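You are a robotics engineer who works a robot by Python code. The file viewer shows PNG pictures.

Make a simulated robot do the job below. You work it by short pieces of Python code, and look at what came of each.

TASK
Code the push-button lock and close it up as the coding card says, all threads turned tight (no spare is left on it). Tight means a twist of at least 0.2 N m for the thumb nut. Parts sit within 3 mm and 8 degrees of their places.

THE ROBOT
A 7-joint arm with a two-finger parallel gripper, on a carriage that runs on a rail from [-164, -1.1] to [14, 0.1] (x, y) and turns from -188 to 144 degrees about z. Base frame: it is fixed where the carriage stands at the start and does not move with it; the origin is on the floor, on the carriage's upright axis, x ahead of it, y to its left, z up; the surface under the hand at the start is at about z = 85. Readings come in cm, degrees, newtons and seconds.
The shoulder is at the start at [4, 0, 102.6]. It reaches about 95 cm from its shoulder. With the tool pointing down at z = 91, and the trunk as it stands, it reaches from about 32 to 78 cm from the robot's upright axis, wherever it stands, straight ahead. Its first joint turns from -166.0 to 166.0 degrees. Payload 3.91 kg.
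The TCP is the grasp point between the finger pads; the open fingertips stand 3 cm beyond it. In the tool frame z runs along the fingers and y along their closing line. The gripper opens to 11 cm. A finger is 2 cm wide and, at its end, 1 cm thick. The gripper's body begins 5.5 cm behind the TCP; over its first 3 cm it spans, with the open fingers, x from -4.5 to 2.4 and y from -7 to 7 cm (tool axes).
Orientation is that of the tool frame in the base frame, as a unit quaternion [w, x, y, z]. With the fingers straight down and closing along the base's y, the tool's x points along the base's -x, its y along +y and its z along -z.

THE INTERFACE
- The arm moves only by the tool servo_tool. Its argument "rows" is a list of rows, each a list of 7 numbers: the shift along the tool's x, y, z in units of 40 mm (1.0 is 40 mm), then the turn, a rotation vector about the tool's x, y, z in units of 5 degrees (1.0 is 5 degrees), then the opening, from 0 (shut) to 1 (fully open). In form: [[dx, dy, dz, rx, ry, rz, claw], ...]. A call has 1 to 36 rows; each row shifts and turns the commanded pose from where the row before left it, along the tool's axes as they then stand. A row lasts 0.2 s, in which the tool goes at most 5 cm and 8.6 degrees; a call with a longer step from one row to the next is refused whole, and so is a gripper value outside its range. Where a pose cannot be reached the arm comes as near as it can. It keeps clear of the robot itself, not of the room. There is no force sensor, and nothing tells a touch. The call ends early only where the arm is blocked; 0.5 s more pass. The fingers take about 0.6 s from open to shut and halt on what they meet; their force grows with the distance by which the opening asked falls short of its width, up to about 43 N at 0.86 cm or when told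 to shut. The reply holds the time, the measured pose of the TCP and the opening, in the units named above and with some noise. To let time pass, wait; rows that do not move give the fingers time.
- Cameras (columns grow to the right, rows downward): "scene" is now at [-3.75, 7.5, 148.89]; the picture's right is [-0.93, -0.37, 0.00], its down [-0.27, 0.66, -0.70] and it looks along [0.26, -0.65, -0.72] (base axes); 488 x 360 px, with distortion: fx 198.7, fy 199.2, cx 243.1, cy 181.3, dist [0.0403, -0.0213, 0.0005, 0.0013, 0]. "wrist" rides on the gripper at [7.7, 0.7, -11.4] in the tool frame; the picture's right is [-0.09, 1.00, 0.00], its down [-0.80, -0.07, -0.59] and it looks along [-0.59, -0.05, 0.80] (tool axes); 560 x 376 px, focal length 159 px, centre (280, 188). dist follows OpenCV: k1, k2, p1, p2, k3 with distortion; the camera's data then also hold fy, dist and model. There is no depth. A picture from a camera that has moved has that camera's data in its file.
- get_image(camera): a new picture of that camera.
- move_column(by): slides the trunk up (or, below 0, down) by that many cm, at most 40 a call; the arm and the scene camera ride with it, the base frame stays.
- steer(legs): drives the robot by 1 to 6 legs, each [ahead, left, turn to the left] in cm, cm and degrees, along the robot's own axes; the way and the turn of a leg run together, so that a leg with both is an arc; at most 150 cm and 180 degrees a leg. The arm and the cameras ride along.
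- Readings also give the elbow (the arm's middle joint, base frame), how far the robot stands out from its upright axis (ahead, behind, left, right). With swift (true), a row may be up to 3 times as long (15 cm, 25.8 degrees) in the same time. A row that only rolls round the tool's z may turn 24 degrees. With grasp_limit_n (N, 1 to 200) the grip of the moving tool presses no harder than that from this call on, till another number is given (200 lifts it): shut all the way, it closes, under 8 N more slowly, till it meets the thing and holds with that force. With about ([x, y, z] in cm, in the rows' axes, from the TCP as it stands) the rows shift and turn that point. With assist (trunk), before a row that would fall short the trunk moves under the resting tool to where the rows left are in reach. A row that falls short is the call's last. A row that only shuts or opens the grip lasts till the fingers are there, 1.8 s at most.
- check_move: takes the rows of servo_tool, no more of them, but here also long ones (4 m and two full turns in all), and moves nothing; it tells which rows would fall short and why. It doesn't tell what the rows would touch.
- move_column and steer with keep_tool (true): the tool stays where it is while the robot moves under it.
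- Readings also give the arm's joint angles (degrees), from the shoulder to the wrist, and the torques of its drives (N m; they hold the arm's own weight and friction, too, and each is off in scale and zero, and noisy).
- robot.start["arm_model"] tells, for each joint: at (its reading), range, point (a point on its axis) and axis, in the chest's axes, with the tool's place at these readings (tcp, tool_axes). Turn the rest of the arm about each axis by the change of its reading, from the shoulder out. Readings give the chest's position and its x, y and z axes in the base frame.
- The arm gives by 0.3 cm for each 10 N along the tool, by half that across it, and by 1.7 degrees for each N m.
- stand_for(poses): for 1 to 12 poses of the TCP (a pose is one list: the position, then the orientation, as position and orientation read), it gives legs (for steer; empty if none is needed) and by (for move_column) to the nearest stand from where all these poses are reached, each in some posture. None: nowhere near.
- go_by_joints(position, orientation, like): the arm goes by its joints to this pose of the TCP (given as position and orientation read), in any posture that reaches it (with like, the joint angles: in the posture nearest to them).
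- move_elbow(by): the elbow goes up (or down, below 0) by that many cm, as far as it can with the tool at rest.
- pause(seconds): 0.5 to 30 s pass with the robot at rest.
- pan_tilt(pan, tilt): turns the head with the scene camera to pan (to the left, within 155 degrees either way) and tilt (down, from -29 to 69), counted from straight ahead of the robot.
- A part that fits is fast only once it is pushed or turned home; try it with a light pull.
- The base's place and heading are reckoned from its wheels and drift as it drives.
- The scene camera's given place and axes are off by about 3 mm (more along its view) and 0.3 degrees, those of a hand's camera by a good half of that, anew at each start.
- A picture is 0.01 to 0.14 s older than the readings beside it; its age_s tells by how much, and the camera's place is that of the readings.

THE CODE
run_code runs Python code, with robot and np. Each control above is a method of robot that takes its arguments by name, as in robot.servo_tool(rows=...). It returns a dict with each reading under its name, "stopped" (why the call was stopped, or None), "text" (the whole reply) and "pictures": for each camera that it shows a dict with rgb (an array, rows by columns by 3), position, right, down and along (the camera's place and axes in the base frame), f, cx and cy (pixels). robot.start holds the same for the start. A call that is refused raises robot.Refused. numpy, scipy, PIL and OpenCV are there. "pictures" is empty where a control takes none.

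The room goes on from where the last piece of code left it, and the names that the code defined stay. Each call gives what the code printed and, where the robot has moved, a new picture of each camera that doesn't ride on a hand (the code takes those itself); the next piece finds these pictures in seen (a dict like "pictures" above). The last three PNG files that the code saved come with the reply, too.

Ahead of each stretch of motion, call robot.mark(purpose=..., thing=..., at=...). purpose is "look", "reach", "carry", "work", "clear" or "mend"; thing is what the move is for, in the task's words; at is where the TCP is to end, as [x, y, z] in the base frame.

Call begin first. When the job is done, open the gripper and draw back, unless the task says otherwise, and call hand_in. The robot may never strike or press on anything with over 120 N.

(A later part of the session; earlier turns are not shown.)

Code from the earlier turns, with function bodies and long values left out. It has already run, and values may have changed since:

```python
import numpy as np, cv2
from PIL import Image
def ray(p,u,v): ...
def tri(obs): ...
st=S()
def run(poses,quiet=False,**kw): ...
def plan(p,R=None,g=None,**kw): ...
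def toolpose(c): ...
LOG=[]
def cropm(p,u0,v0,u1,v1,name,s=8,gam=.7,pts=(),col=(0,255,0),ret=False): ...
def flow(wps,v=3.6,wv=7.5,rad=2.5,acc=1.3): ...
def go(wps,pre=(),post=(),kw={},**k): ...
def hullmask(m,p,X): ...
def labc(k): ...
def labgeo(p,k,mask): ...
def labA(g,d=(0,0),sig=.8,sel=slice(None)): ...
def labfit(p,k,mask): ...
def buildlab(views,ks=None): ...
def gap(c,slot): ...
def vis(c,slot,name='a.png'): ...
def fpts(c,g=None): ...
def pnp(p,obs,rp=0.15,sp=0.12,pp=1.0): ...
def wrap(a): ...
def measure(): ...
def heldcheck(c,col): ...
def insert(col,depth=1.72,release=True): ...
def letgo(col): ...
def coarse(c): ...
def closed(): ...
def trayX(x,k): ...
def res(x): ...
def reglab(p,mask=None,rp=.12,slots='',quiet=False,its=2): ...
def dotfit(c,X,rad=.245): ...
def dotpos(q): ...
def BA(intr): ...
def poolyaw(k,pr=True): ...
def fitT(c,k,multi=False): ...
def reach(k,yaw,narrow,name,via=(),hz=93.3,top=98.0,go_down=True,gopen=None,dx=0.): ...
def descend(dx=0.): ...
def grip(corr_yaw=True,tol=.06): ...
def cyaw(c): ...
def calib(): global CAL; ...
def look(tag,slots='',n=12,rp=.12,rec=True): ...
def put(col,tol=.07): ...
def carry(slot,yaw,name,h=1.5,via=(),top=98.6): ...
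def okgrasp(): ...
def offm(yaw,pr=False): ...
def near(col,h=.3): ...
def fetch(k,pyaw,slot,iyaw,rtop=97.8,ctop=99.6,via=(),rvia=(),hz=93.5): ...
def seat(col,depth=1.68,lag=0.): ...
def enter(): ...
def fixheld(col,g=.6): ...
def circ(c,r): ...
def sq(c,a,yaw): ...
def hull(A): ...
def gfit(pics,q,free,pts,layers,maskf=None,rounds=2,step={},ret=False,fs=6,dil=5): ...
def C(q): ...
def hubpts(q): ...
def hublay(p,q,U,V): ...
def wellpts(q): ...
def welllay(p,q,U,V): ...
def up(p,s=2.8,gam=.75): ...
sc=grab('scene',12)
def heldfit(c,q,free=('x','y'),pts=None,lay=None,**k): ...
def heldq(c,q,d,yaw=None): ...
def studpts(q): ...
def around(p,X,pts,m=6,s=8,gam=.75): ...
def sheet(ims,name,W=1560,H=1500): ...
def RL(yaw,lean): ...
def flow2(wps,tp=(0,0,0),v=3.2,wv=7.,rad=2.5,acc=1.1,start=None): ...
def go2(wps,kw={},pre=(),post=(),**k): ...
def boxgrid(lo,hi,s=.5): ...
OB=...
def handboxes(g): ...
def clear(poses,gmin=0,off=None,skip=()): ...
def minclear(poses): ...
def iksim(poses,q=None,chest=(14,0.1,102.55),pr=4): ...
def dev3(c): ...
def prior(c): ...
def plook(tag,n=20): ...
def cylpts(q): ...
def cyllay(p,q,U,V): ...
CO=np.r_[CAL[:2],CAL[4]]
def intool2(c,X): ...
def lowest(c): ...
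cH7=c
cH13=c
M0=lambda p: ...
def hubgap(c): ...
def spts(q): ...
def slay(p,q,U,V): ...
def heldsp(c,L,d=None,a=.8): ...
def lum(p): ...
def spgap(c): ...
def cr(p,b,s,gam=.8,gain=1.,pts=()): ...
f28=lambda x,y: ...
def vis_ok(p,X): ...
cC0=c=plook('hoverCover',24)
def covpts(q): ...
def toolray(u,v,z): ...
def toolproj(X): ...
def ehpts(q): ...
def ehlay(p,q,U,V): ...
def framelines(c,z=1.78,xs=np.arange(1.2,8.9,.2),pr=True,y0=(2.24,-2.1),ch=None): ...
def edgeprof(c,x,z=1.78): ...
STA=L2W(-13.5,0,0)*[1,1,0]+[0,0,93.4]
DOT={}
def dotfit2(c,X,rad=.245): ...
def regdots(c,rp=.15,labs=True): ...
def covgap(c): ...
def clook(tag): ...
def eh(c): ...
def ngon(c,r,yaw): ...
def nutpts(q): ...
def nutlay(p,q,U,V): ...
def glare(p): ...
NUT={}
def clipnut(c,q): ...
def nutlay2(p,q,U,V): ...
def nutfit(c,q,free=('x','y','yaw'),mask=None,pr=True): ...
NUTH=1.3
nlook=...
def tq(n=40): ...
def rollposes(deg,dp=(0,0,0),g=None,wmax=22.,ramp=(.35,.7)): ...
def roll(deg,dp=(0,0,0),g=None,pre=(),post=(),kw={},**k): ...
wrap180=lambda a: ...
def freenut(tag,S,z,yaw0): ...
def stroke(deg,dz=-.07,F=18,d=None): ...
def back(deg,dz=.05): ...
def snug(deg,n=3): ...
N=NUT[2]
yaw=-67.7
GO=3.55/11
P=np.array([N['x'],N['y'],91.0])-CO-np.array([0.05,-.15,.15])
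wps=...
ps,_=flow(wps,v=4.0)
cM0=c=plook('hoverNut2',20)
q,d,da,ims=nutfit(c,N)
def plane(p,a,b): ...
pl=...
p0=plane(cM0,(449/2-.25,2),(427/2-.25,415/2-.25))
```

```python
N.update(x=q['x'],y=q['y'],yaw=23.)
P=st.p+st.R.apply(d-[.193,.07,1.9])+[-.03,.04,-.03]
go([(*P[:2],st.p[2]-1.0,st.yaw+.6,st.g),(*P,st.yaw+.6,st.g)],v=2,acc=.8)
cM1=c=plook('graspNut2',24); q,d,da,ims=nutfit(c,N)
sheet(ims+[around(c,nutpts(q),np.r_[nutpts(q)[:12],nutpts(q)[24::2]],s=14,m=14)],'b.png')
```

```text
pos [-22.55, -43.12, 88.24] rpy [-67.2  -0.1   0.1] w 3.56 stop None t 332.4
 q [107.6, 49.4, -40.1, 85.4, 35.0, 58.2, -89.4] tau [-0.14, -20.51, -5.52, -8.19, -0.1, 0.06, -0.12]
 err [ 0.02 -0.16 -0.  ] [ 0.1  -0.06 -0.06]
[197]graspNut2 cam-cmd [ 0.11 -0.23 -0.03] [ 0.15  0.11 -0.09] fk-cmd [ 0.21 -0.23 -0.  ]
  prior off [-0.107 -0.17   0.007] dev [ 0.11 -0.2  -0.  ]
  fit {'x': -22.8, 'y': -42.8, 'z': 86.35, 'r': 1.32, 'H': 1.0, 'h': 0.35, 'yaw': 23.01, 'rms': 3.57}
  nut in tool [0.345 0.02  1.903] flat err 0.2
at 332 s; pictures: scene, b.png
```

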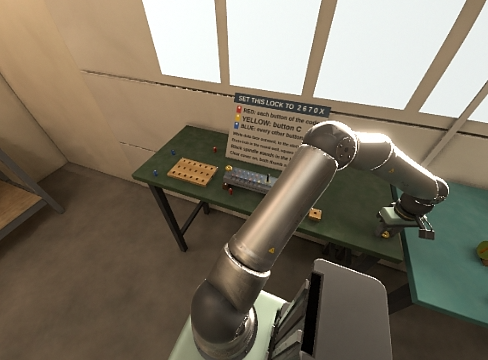

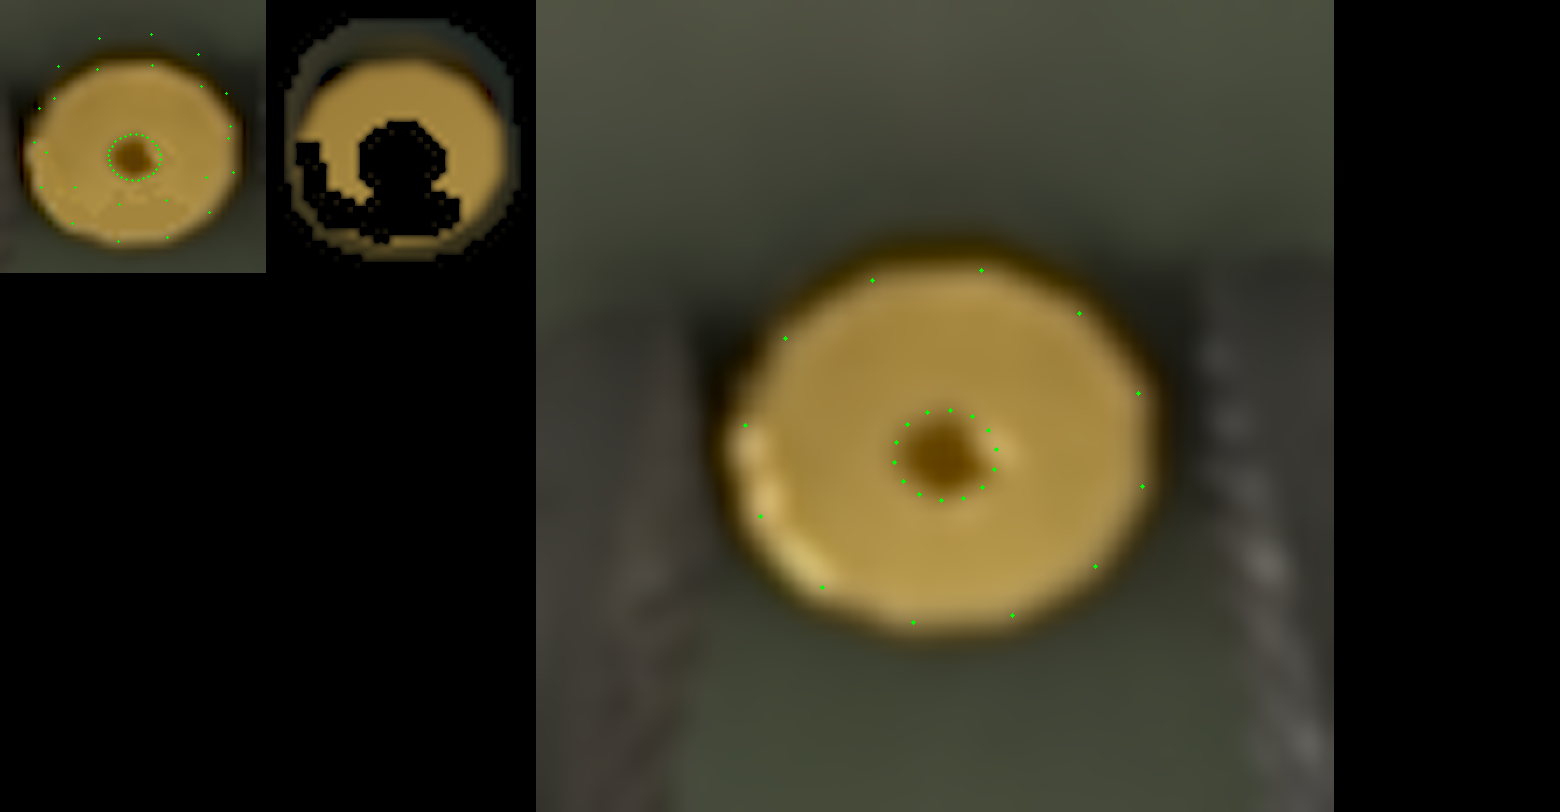

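```python
P=st.p+st.R.apply([.115,-.03,0])
run([(P,st.R,st.g),(P,st.R,0.)],grasp_limit_n=15)
cM2=c=plook('closedNut2',24); q,d,da,ims=nutfit(c,q)
robot.mark(purpose='carry',thing='thumb nut (second)',at=[*STA[:2],96.0])
run(plan(st.p+[0,0,1.5],n=3))
cM3=c=plook('liftNut2',24); q,d1,da,ims=nutfit(c,heldq(c,q,d))
sheet([cropm(p,255,145,310,195,'',13,.6,ret=True) for p in(cM2,cM3)]+ims,'c.png')
STA[:2]=[16.31,-47.18]
if np.abs(d1-d).max()<.04 and 2.45<st.last['gripper_width']<2.65:
    NH=np.r_[(d[0]+d1[0])/2,.067,d[2]]; yaw=-78.
    P=np.r_[STA[:2],97.15]-CO-np.array([.08,-.1,.12])
    wps=[(-21,-43.3,93.5,st.yaw,0),(0,-45.5,97.6,-73,0),(P[0],P[1],98.4,yaw,0),(*P,yaw,0)]
    ps,_=flow(wps,v=3.4,rad=1.5); clear(ps,gmin=.24,skip=('nut2',))
    go(wps,v=3.4,rad=1.5)
    c,e=nlook('hoverA',STA); Image.fromarray(up(c)).save('a.png')
```

```text
pos [-22.67, -43.09, 88.23] rpy [-66.8   0.   -0. ] w 2.58 stop None t 333.8
 q [107.9, 49.5, -39.9, 85.3, 34.9, 58.1, -89.9] tau [-0.97, -19.74, -5.73, -8.07, -0.02, 0.17, -0.02]
 err [-0.03 -0.23 -0.01] [0.   0.   0.26]
[198]closedNut2 cam-cmd [-0.01 -0.14 -0.09] [0.16 0.11 0.28] fk-cmd [ 0.12 -0.24 -0.11]
  prior off [-0.166 -0.204 -0.049] dev [ 0.05 -0.24 -0.06]
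  fit {'x': -22.79, 'y': -42.96, 'z': 86.35, 'r': 1.32, 'H': 1.0, 'h': 0.35, 'yaw': 22.33, 'rms': 5.16}
  nut in tool [0.084 0.067 1.847] flat err -0.9
pos [-22.6, -43.0, 89.67] rpy [-66.8   0.1   0.1] w 2.57 stop None t 334.7
 q [107.5, 48.2, -40.5, 85.2, 34.1, 59.3, -89.4] tau [-0.32, -19.6, -5.43, -8.35, -0.12, 0.25, -0.04]
 err [ 0.04 -0.14 -0.07] [0.06 0.1  0.26]
[199]liftNut2 cam-cmd [-0.03 -0.14 -0.11] [0.15 0.09 0.18] fk-cmd [ 0.2  -0.18 -0.15]
  prior off [-0.101 -0.134 -0.093] dev [ 0.12 -0.16 -0.11]
  fit {'x': -22.7, 'y': -42.88, 'z': 87.81, 'r': 1.32, 'H': 1.0, 'h': 0.35, 'yaw': 20.73, 'rms': 5.15}
  nut in tool [0.084 0.083 1.847] flat err -2.4
{'lock': (3.4, 6), 'studA': (1.0, 4), 'spindle': (1.4, 5), 'cover': (1.9, 4), 'hub': (2.5, 4), 'table_f': (2.5, 6)}
pos [16.57, -47.39, 97.13] rpy [-77.8  -0.1   0.3] w 2.57 stop None t 338.2
 q [51.7, 28.8, -51.0, 107.4, 26.6, 56.8, -36.6] tau [0.73, -14.08, -4.0, -8.61, -0.08, 0.11, -0.16]
 err [ 0.14 -0.09  0.11] [ 0.34 -0.13  0.18]
[200]hoverA cam-cmd [0.16 0.   0.11] [ 0.43 -0.02  0.12] fk-cmd [ 0.27 -0.07  0.15]
  prior off [-0.066 -0.057  0.125] dev [ 0.2  -0.08  0.13]
dots 1627384950XZYC [ 0.     0.013  0.015 -0.177 -0.151 -0.088] rms 0.104
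  off [-0.047 -0.08   0.165] [ 0.25 -0.17  0.03]
  fit {'x': 16.46, 'y': -47.29, 'z': 95.34, 'r': 1.32, 'H': 1.0, 'h': 0.35, 'yaw': -77.3, 'rms': 9.53}
  nut in tool [0.068 0.085 1.847] flat err 0.7
  nut foot - stud tip [ 0.132 -0.091  0.64 ]
at 338 s; pictures: scene, c.png, b.png, a.png
```

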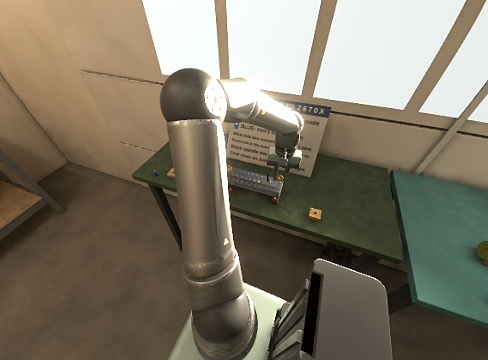

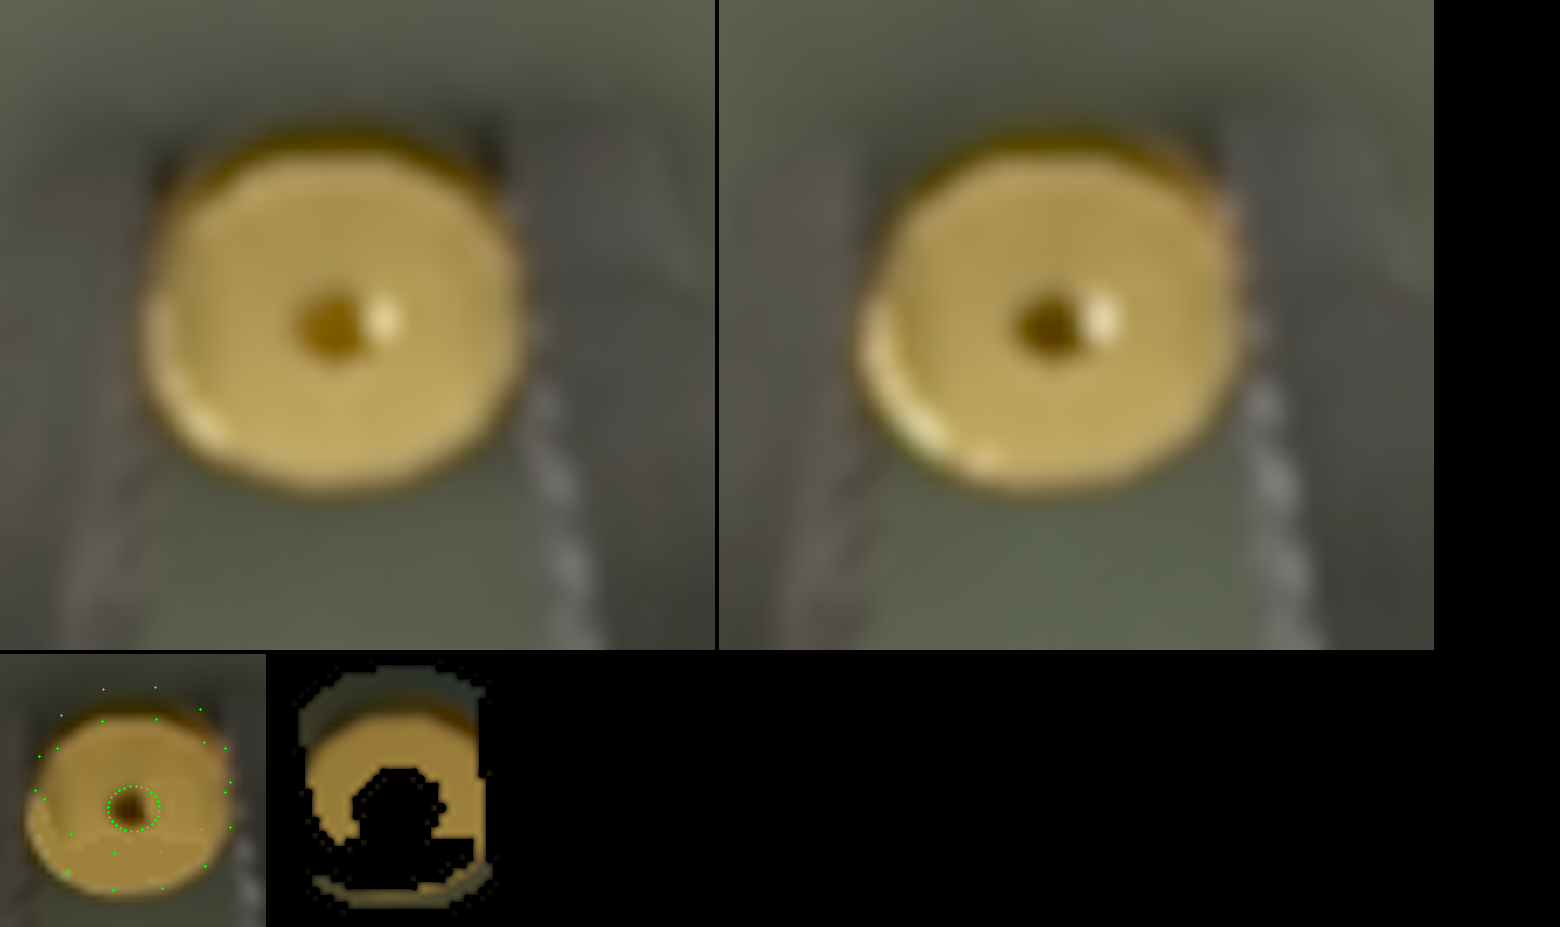

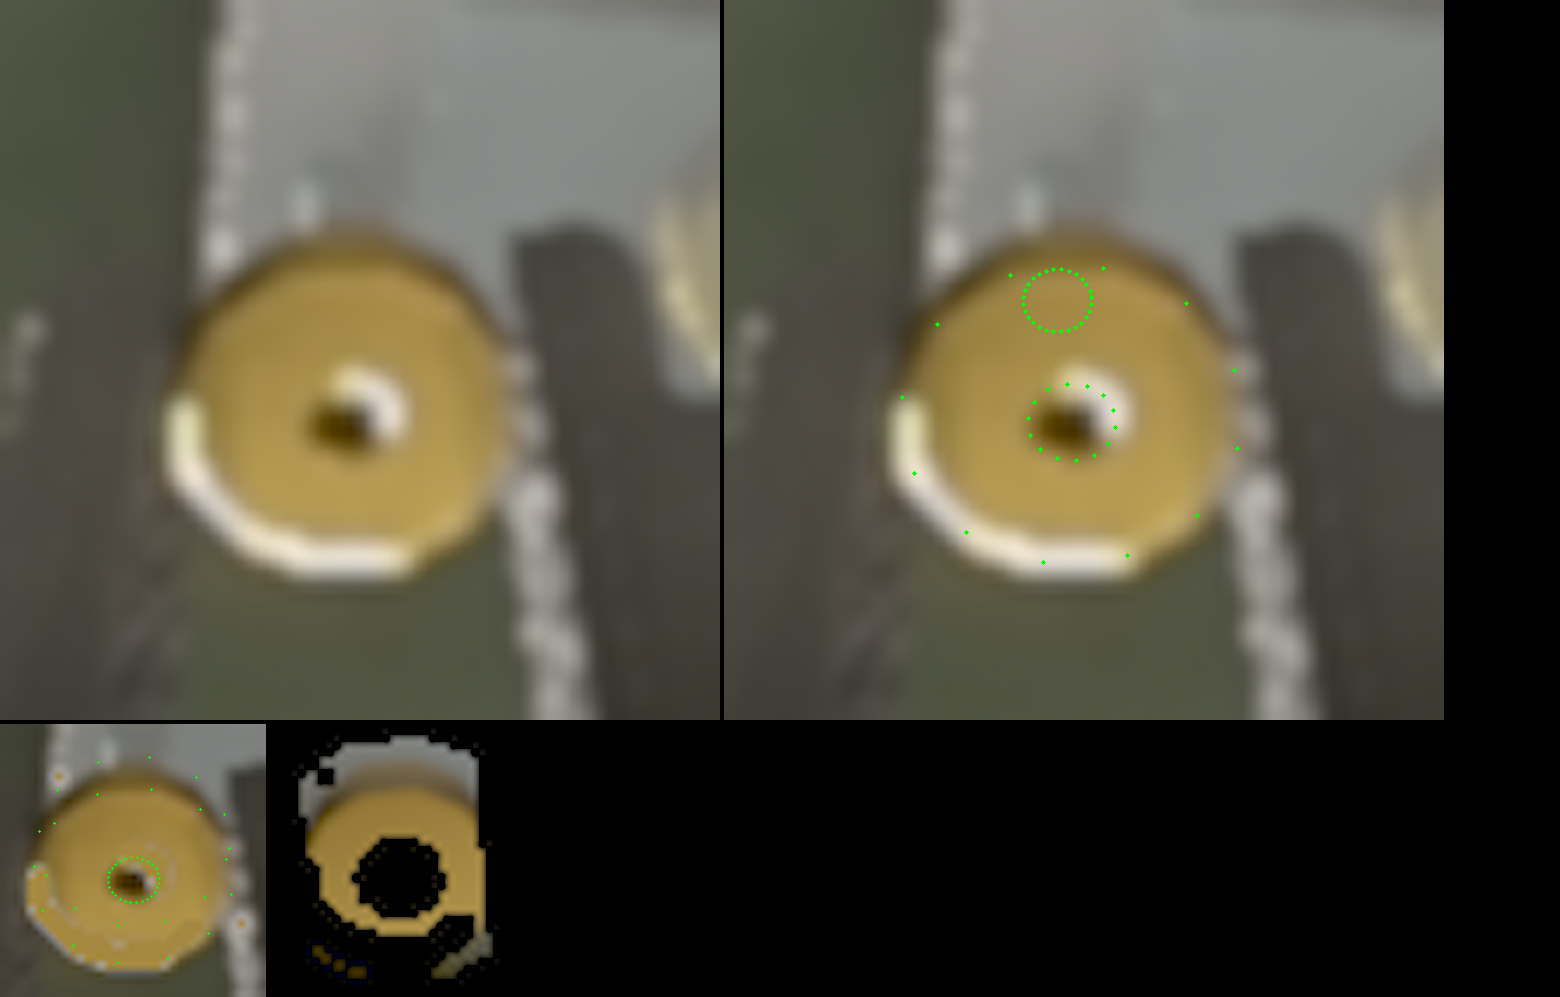

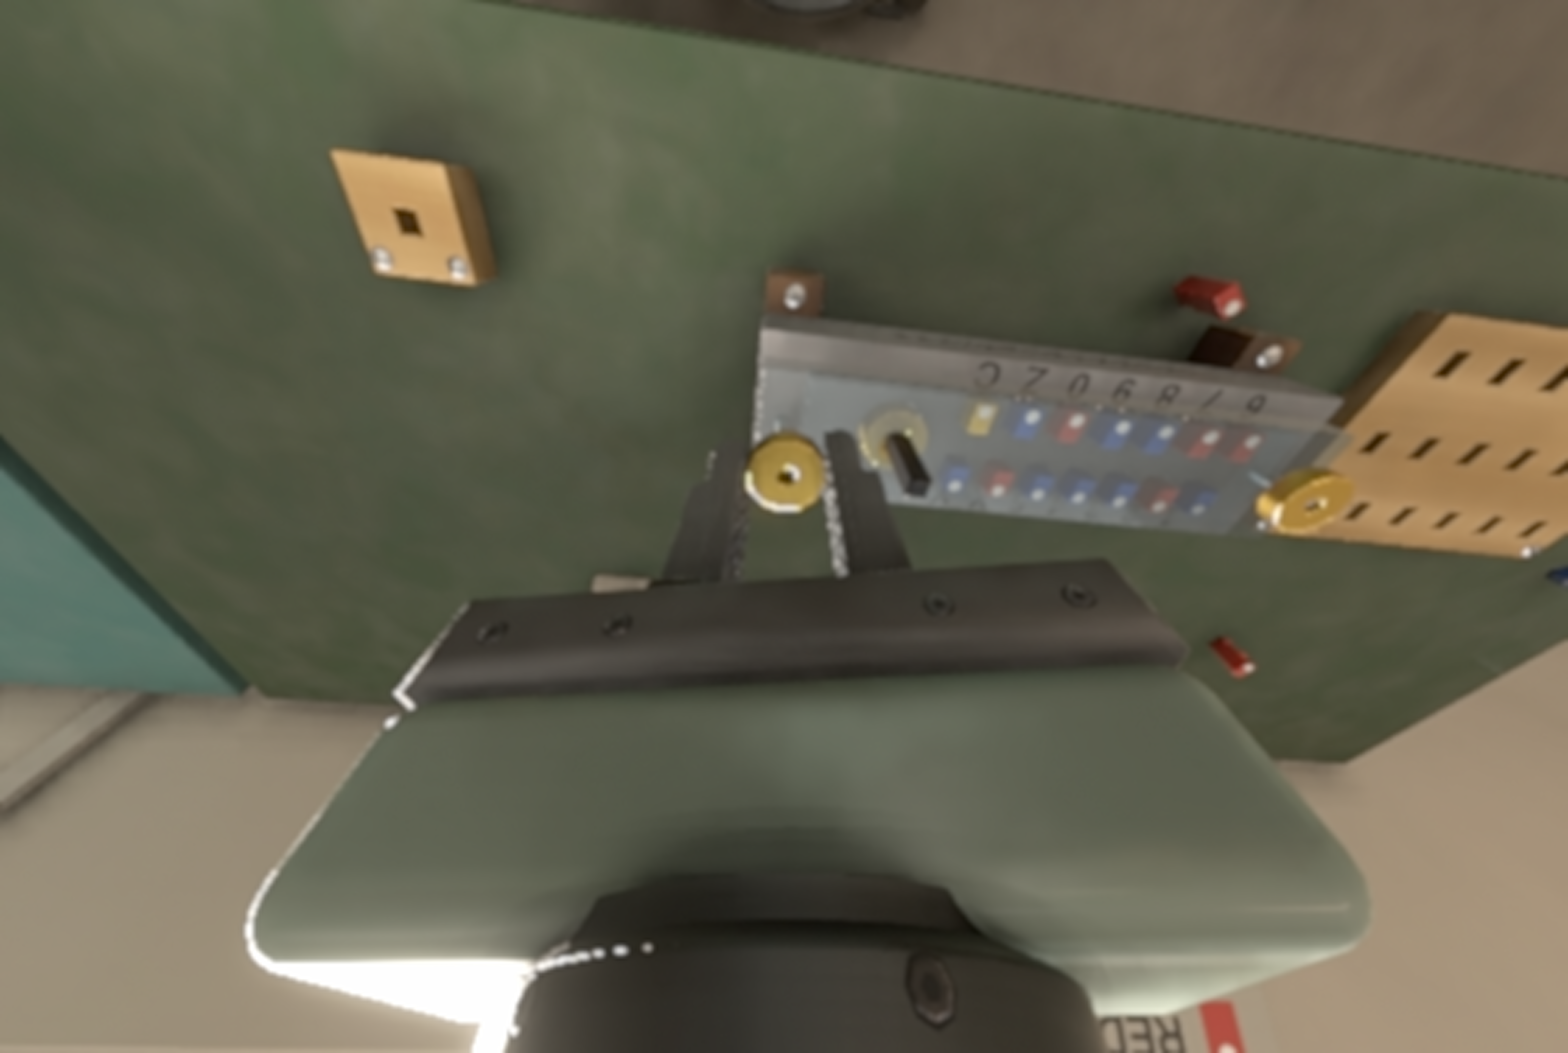

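```python
NH=np.array([.078,.07,1.85])
def regboth(c):
    cl=reglab(c,its=2,quiet=True); obs=[o for o in (cl['obs'] if cl else []) if o[0][2]>90.5]; nl=len(obs); c1_=cl or c
    od=[]
    for k in DOT:
        o=dotfit(c1_,DOT[k])
        if o and o[1]<.09 and o[2]<2.5: od.append((DOT[k],o[0]))
    c1_,x,e=pnp(c,obs+od,rp=.15,sp=.1); print('both',nl,len(od),x.round(3),e.std().round(3)); return c1_
def footA(c):
    c=regboth(c); pt,Rt=toolpose(c); e=pt+Rt.apply(NH+[0,0,NUTH])-STA; print('  foot-tip',e.round(3),'off',(pt-st.p).round(3)); return e
e=footA(LOG[-1])
P=st.p-np.r_[e[:2]*.65,0]
run([(P-[0,0,z],st.R,0) for z in(.12,.34,.38)])
c=plook('nearA',24); e=footA(c)
```

```text
both 3 14 [-0.007  0.01   0.012  0.022 -0.007 -0.028] 0.376
  foot-tip [ 0.128 -0.082  0.646] off [-0.056 -0.067  0.175]
pos [16.4, -47.58, 96.8] rpy [-77.8  -0.1   0.3] w 2.57 stop None t 339.2
 q [52.3, 29.2, -50.6, 107.5, 27.0, 56.3, -37.2] tau [-0.39, -13.5, -3.83, -9.1, -0.13, 0.13, -0.05]
 err [ 0.05 -0.33  0.16] [ 0.34 -0.13  0.18]
[201]nearA cam-cmd [ 0.07 -0.18  0.22] [ 0.32 -0.14  0.22] fk-cmd [ 0.16 -0.22  0.12]
  prior off [-0.154 -0.233  0.134] dev [ 0.11 -0.27  0.14]
both 2 14 [ 0.036  0.085 -0.088 -0.116  0.01  -0.184] 0.108
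  foot-tip [-0.047 -0.141  0.153] off [-0.145 -0.175  0.062]
at 339 s; pictures: scene
```

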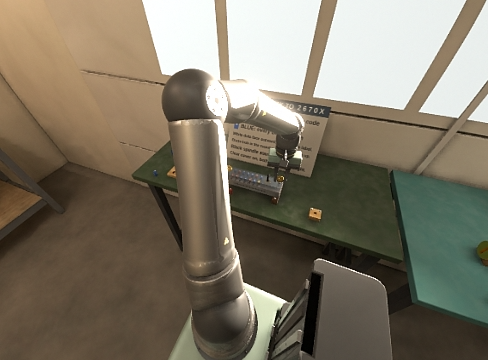

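```python
P=st.p+[.025,.11,0]
run([(P,st.R,0)]*2)
c=plook('nearA',24); e=footA(c); cd=regdots(c); pt,Rt=toolpose(cd); print((pt+Rt.apply(NH+[0,0,NUTH])-STA).round(3))
sheet([cr(c,(252,125,312,195),12,.7),cr(cd,(252,125,312,195),12,.7,1,np.r_[circ(STA,.3)[::2],circ(STA-[0,0,2.5],.3)[::2],circ(STA-[0,0,1.07],.35)[::2]])],'b.png')
```

```text
pos [16.39, -47.4, 96.78] rpy [-77.8  -0.1   0.3] w 2.57 stop None t 339.6
 q [52.2, 29.1, -50.6, 107.7, 26.9, 56.2, -37.2] tau [-0.52, -13.79, -4.34, -8.69, -0.06, 0.22, -0.06]
 err [ 0.02 -0.26  0.14] [ 0.34 -0.13  0.18]
[202]nearA cam-cmd [-0.03 -0.12  0.13] [ 0.26 -0.09  0.29] fk-cmd [ 0.16 -0.22  0.08]
  prior off [-0.168 -0.204  0.109] dev [ 0.09 -0.24  0.11]
both 3 13 [-0.037 -0.012 -0.04   0.018 -0.026 -0.2  ] 0.366
  foot-tip [-0.105 -0.068  0.158] off [-0.227 -0.216  0.067]
dots 162784950XZYC [-0.044  0.008 -0.076 -0.097 -0.069 -0.182] rms 0.055
[-0.099 -0.076  0.137]
at 340 s; pictures: scene, b.png
```

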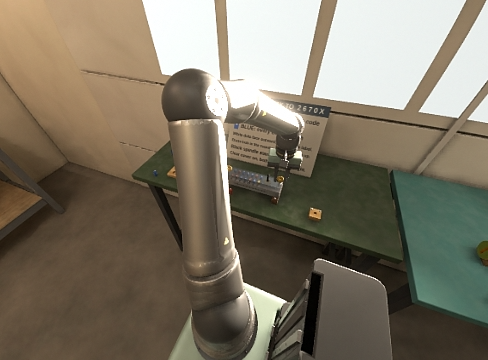

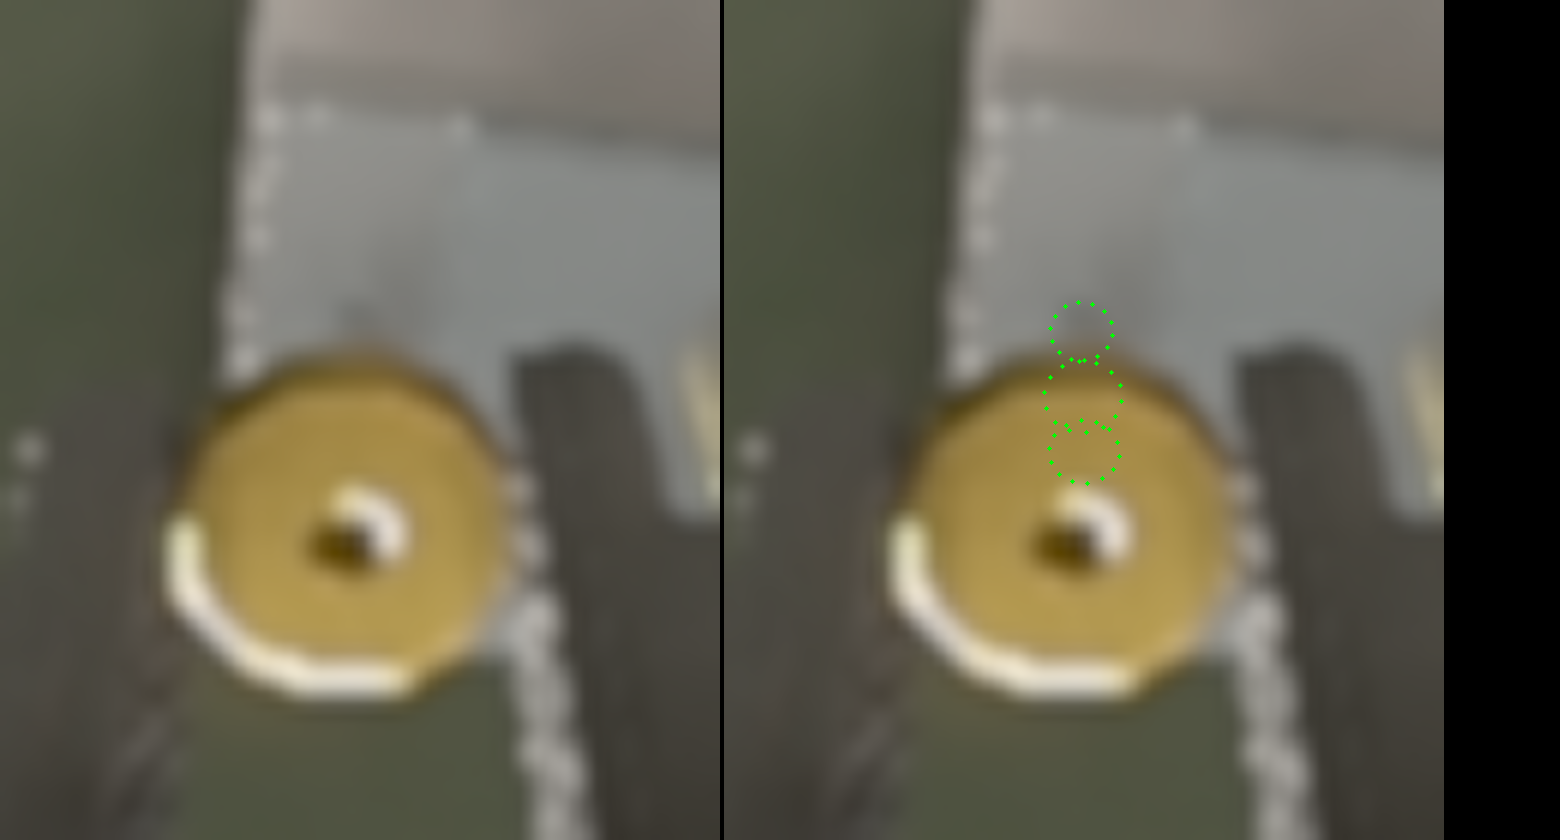

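```python
P=st.p+[.07,.05,0]
run([(P,st.R,0)]*2)
def footA(tag):
    c=plook(tag,24); c=regdots(c); LOG[-1]=c; pt,Rt=toolpose(c); e=pt+Rt.apply(NH+[0,0,NUTH])-STA; print('  foot-tip',e.round(3),'off',(pt-st.p).round(3)); return c,e
c,e=footA('nearA')
if np.abs(e[:2]).max()<.06:
    P=st.p-np.r_[e[:2]*.5,0]; z0=e[2]
    run([(P-[0,0,z0+z],st.R,0) for z in(-.06,.05,.2,.35)])
    c,e=footA('onA')
    sheet([cr(p,(252,135,312,195),12,.7) for p in LOG[-2:]],'b.png')
```

```text
pos [16.42, -47.3, 96.66] rpy [-77.8  -0.1   0.3] w 2.57 stop None t 340.2
 q [52.0, 29.0, -50.6, 108.0, 26.9, 56.0, -37.1] tau [-0.66, -14.06, -4.23, -8.64, -0.13, 0.28, 0.02]
 err [-0.02 -0.21  0.02] [ 0.34 -0.13  0.18]
[203]nearA cam-cmd [ 0.   -0.14  0.03] [ 0.26 -0.1   0.23] fk-cmd [ 0.21 -0.14 -0.01]
  prior off [-0.167 -0.147  0.016] dev [ 0.09 -0.18  0.01]
dots 1627384950XZYC [-0.011  0.023 -0.06  -0.122 -0.009 -0.153] rms 0.088
  foot-tip [-0.005  0.04   0.063] off [-0.197 -0.15  -0.028]
pos [16.43, -47.33, 96.27] rpy [-77.8  -0.1   0.3] w 2.57 stop None t 341.3
 q [52.3, 29.3, -50.3, 108.3, 27.3, 55.4, -37.4] tau [0.01, -13.35, -3.88, -8.33, -0.07, 0.2, -0.1]
 err [-0.02 -0.22  0.04] [ 0.34 -0.13  0.18]
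[204]onA cam-cmd [-0.01 -0.09  0.  ] [ 0.3  -0.08  0.21] fk-cmd [ 0.15 -0.13 -0.01]
  prior off [-0.188 -0.143  0.024] dev [ 0.07 -0.17  0.02]
dots 1627384950XZYC [-0.002  0.049 -0.006 -0.223 -0.037 -0.148] rms 0.1
  foot-tip [-0.008  0.026 -0.274] off [-0.203 -0.142  0.049]
at 341 s; pictures: scene, b.png
```

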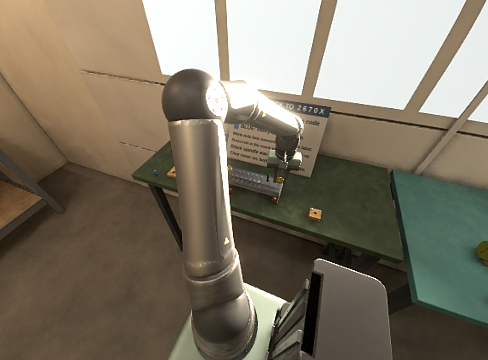

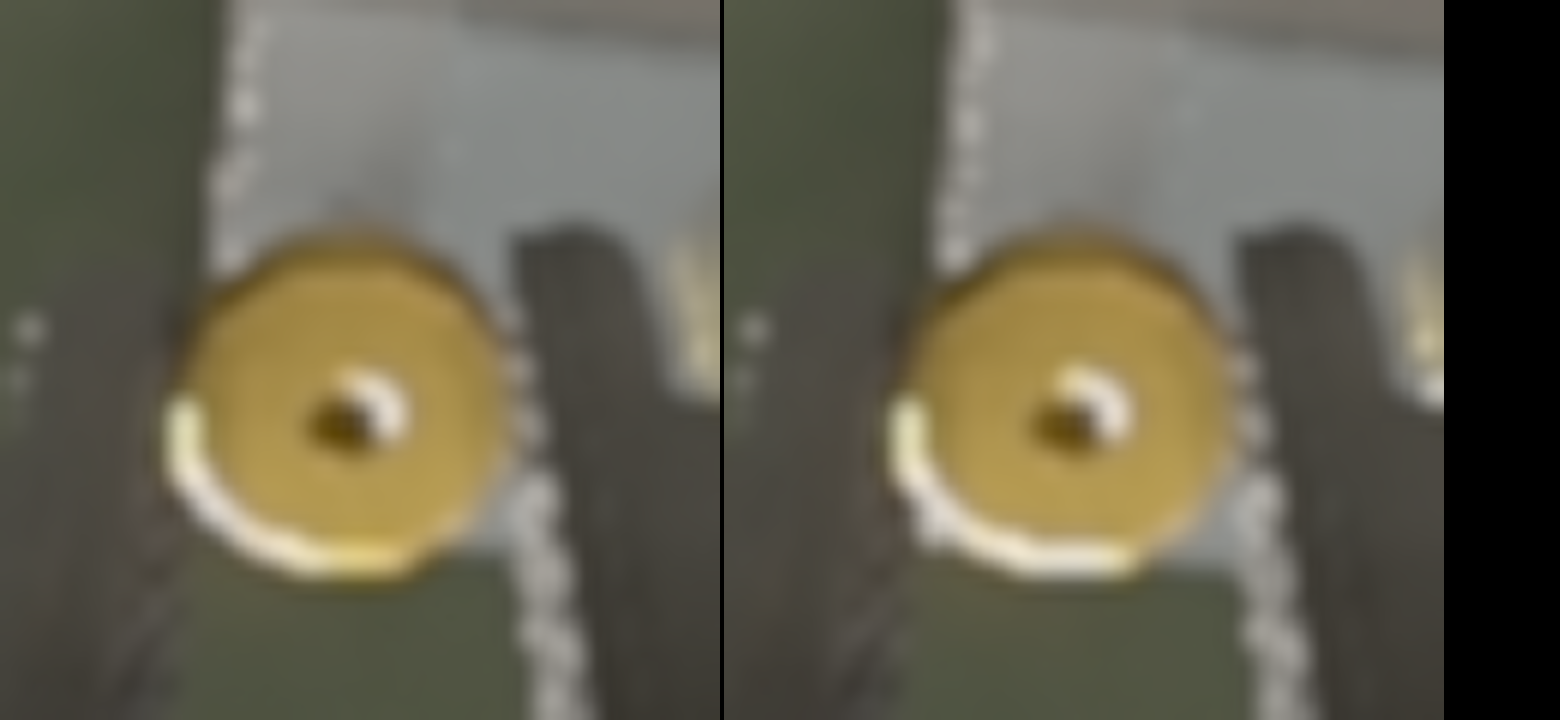

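```python
X,r_=tri([(LOG[200],*f28(917,485)),(regdots(LOG[190]),1375/5+259.5,185/5+59.5)]); print('spindle top',X,r_)
P=st.p.copy()
run([(P-[0,0,z],st.R,0) for z in(.15,.3,.4)])
robot.mark(purpose='work',thing='thumb nut (second): screw it down',at=[*STA[:2],95.5])
if X[0]-.45-STA[0]>3.85:
    ecc=np.array([NH[0]-.193,0,0]); c0=st.p+st.R.apply(ecc)
    ps=[(p+ (st.R.apply(ecc)-R.apply(ecc)),R,g) for p,R,g in rollposes(195,(0,0,-.13))]
    r=run(ps); st.yaw-=195
    c,e=footA('turnA')
    sheet([cr(c,(252,135,312,195),12,.7)],'b.png'); Image.fromarray(up(c)).save('a.png')
```

```text
dots 1273450XZYC [-0.216 -0.091 -0.027  0.224 -0.285 -0.967] rms 0.071
spindle top [ 20.834 -47.041  95.587] [array([-0.77,  0.79]), array([-2.17,  1.71])]
pos [16.53, -47.3, 95.85] rpy [-77.8  -0.2   0. ] w 2.57 stop None t 342.1
 q [52.5, 29.5, -50.1, 108.6, 27.6, 54.8, -37.7] tau [-1.04, -13.28, -3.73, -6.28, -0.3, 1.17, 0.03]
 err [ 0.08 -0.19  0.02] [ 0.02 -0.16  0.18]
pos [16.46, -47.52, 95.74] rpy [87.  -0.2 -0.1] w 2.58 stop None t 344.7
 q [36.6, 58.6, -86.5, 108.2, 60.8, 77.9, 132.4] tau [1.09, -14.1, -8.0, -4.54, -0.66, 0.06, -0.07]
 err [-0.   -0.18  0.04] [-0.09 -0.24  0.  ]
[205]turnA cam-cmd [-0.14 -0.19  0.1 ] [-0.16 -0.18 -0.02] fk-cmd [ 0.09 -0.13  0.12]
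  prior off [-0.062  0.266  0.082] dev [ 0.04 -0.16  0.08]
dots 1627890ZC [-0.085 -0.018  0.123  0.034 -0.023  0.368] rms 0.114
  foot-tip [-0.1    0.025 -0.642] off [-0.191  0.262  0.211]
at 345 s; pictures: scene, b.png, a.png
```

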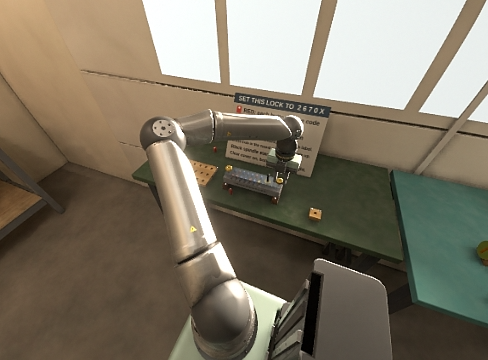

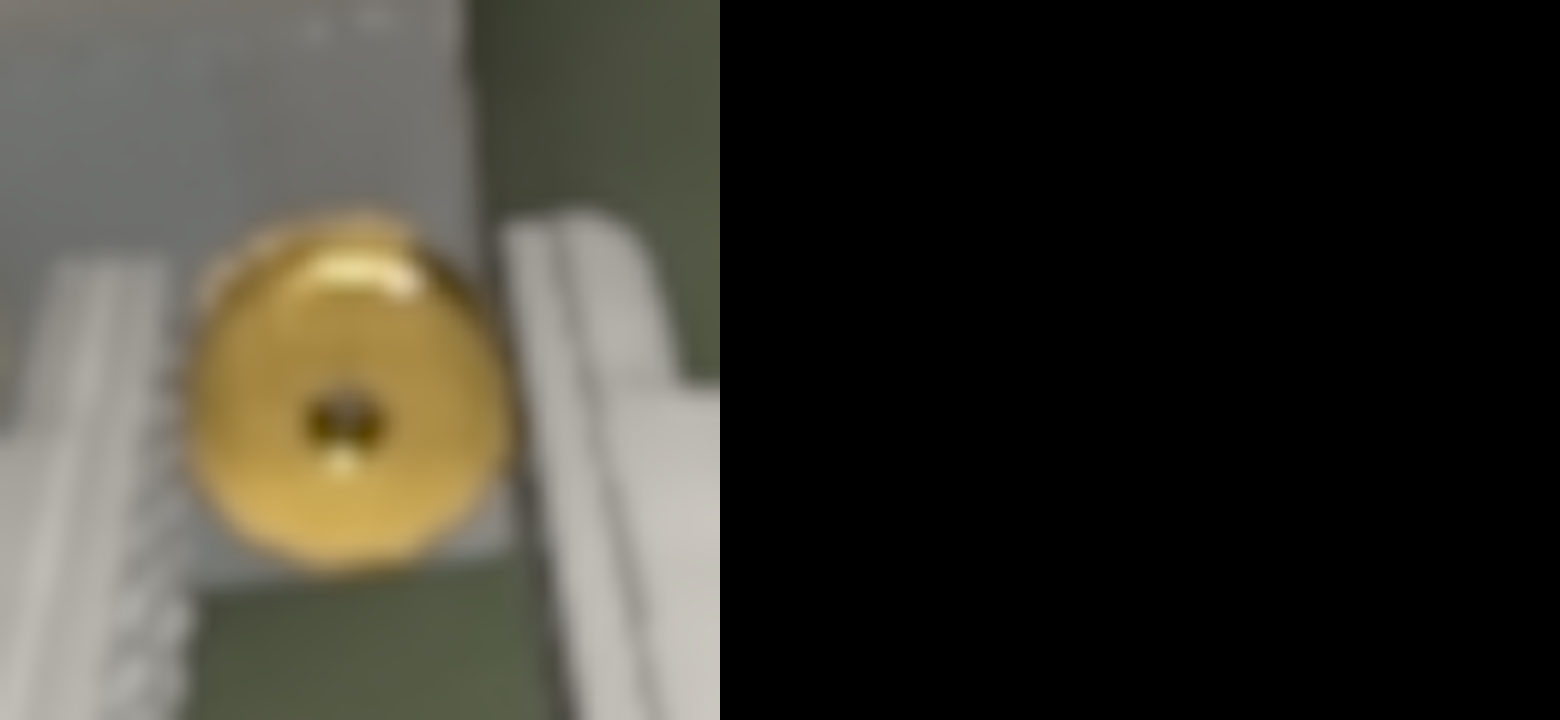

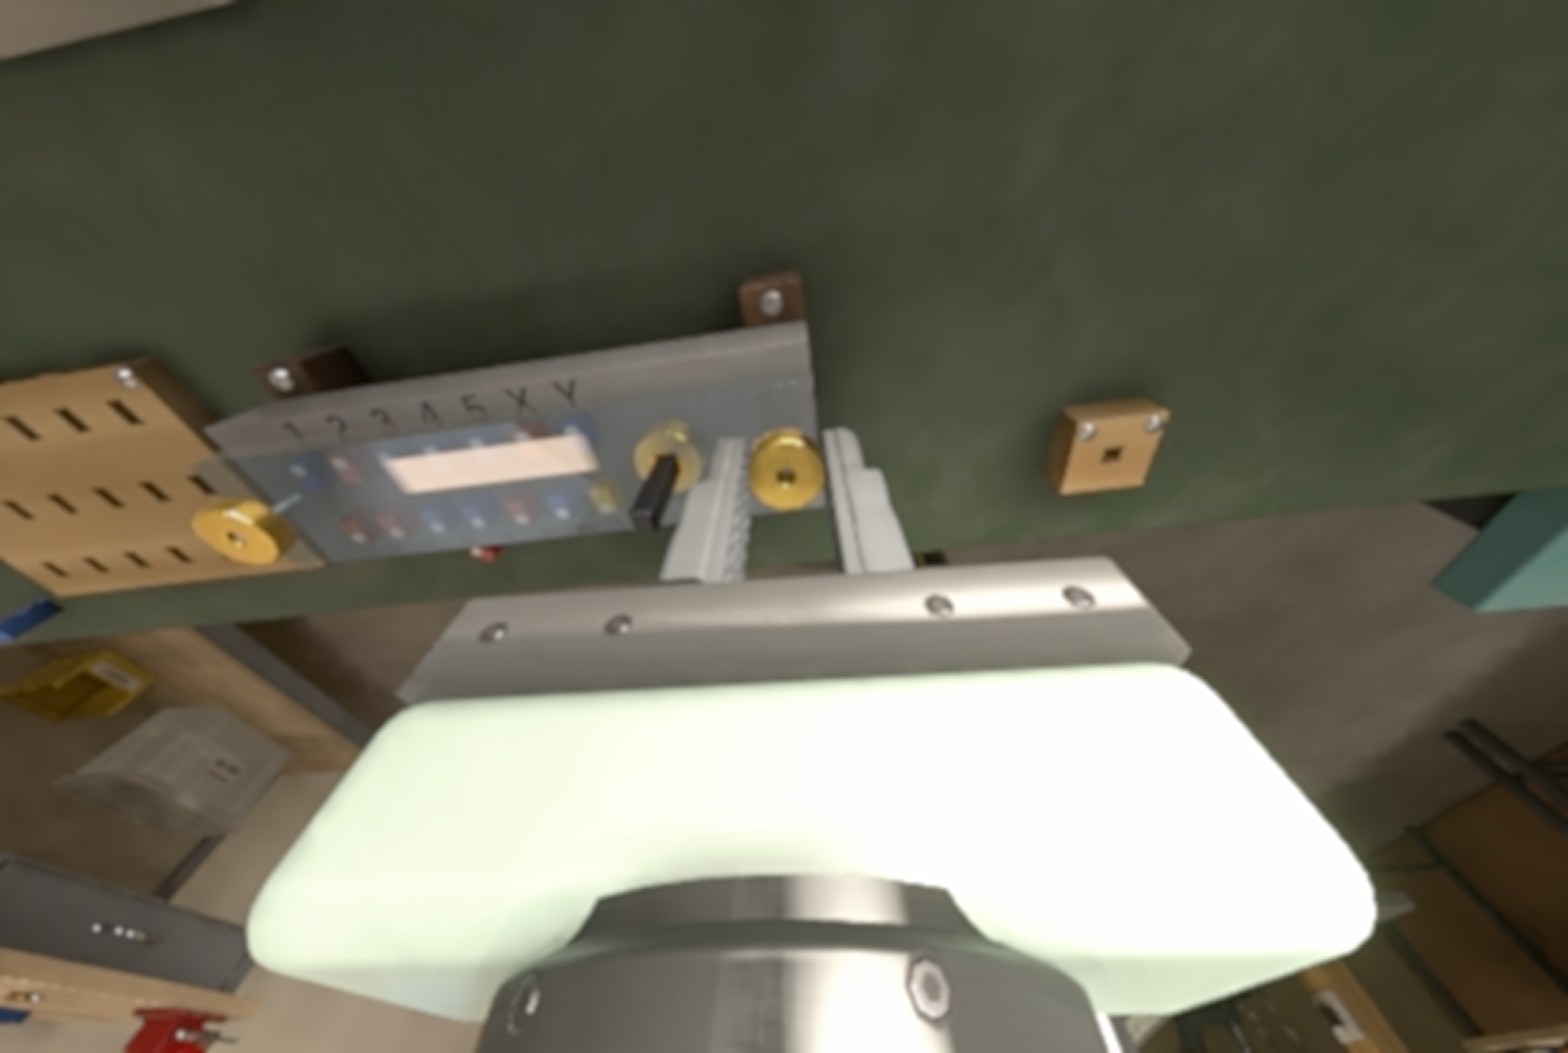

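```python
GO=3.42/11
def nuthere(tag,z,reg=True):
    c=plook(tag,20)
    if reg: c=regdots(c); LOG[-1]=c
    pt,Rt=toolpose(c); X0=pt+Rt.apply([.19,.07,0]); 
    q,d,da,ims=nutfit(c,dict(N,x=X0[0],y=X0[1],z=z,yaw=st.yaw),('x','y','yaw')); X=C(q)
    if reg:
        r_=C(q)-c['position']; t=((STA-c['position'])[:2]@r_[:2])/(r_[:2]@r_[:2]); X=c['position']+t*r_; print('  top on stud axis',X.round(3))
    im=cr(c,(252,135,312,195),12,.7,1,np.r_[ngon(C(q),1.31,q['yaw']),circ(C(q),.35)[::2]])
    return c,X,d,da,im
robot.mark(purpose='work',thing='thumb nut (second): take a new grip and screw on',at=[*STA[:2],95.5])
run([(st.p,st.R,GO)])
c,X,d,da,im1=nuthere('relA',94.05)
dp=st.R.apply(ecc)+[0,0,.05]
roll(-330,dp)
c,X2,d,da,im2=nuthere('openA',X[2],reg=False)
sheet([im1,im2],'b.png'); Image.fromarray(up(c)).save('a.png')
```

```text
pos [16.51, -47.34, 95.61] rpy [86.9 -0.2 -0.1] w 3.49 stop None t 345.2
 q [36.6, 58.6, -86.4, 108.5, 60.9, 77.7, 132.2] tau [-0.42, -14.48, -8.54, -6.12, -0.13, 0.21, -0.13]
 err [ 0.05 -0.   -0.09] [-0.09 -0.24 -0.08]
[206]relA cam-cmd [-0.01  0.03 -0.16] [-0.1  -0.33 -0.2 ] fk-cmd [ 0.03 -0.02 -0.03]
  prior off [-0.066  0.396 -0.045] dev [ 0.04 -0.01 -0.06]
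dots 1627890ZC [-0.156 -0.06   0.055  0.076  0.171 -0.121] rms 0.082
  fit {'x': 16.23, 'y': -47.12, 'z': 94.05, 'r': 1.32, 'H': 1.0, 'h': 0.35, 'yaw': -264.13, 'rms': 7.17}
  nut in tool [ 0.129 -0.008  1.663] flat err 9.2
  top on stud axis [ 16.221 -47.166  94.137]
pos [16.48, -47.54, 95.7] rpy [57.1  0.4  0.2] w 3.49 stop None t 349.0
 q [76.3, 22.8, -18.7, 108.3, 8.9, 50.4, -156.5] tau [-0.53, -15.34, -1.55, -8.9, -0.06, 0.09, -0.04]
 err [ 0.01 -0.32 -0.05] [0.19 0.37 0.13]
[207]openA cam-cmd [-0.08 -0.27 -0.23] [-0.01  0.41  0.12] fk-cmd [ 0.11 -0.23 -0.15]
  prior off [ 0.031  0.086 -0.081] dev [ 0.06 -0.27 -0.1 ]
  fit {'x': 16.34, 'y': -47.2, 'z': 94.14, 'r': 1.32, 'H': 1.0, 'h': 0.35, 'yaw': 64.47, 'rms': 7.23}
  nut in tool [0.138 0.092 1.53 ] flat err 7.3
at 349 s; pictures: scene, b.png, a.png
```

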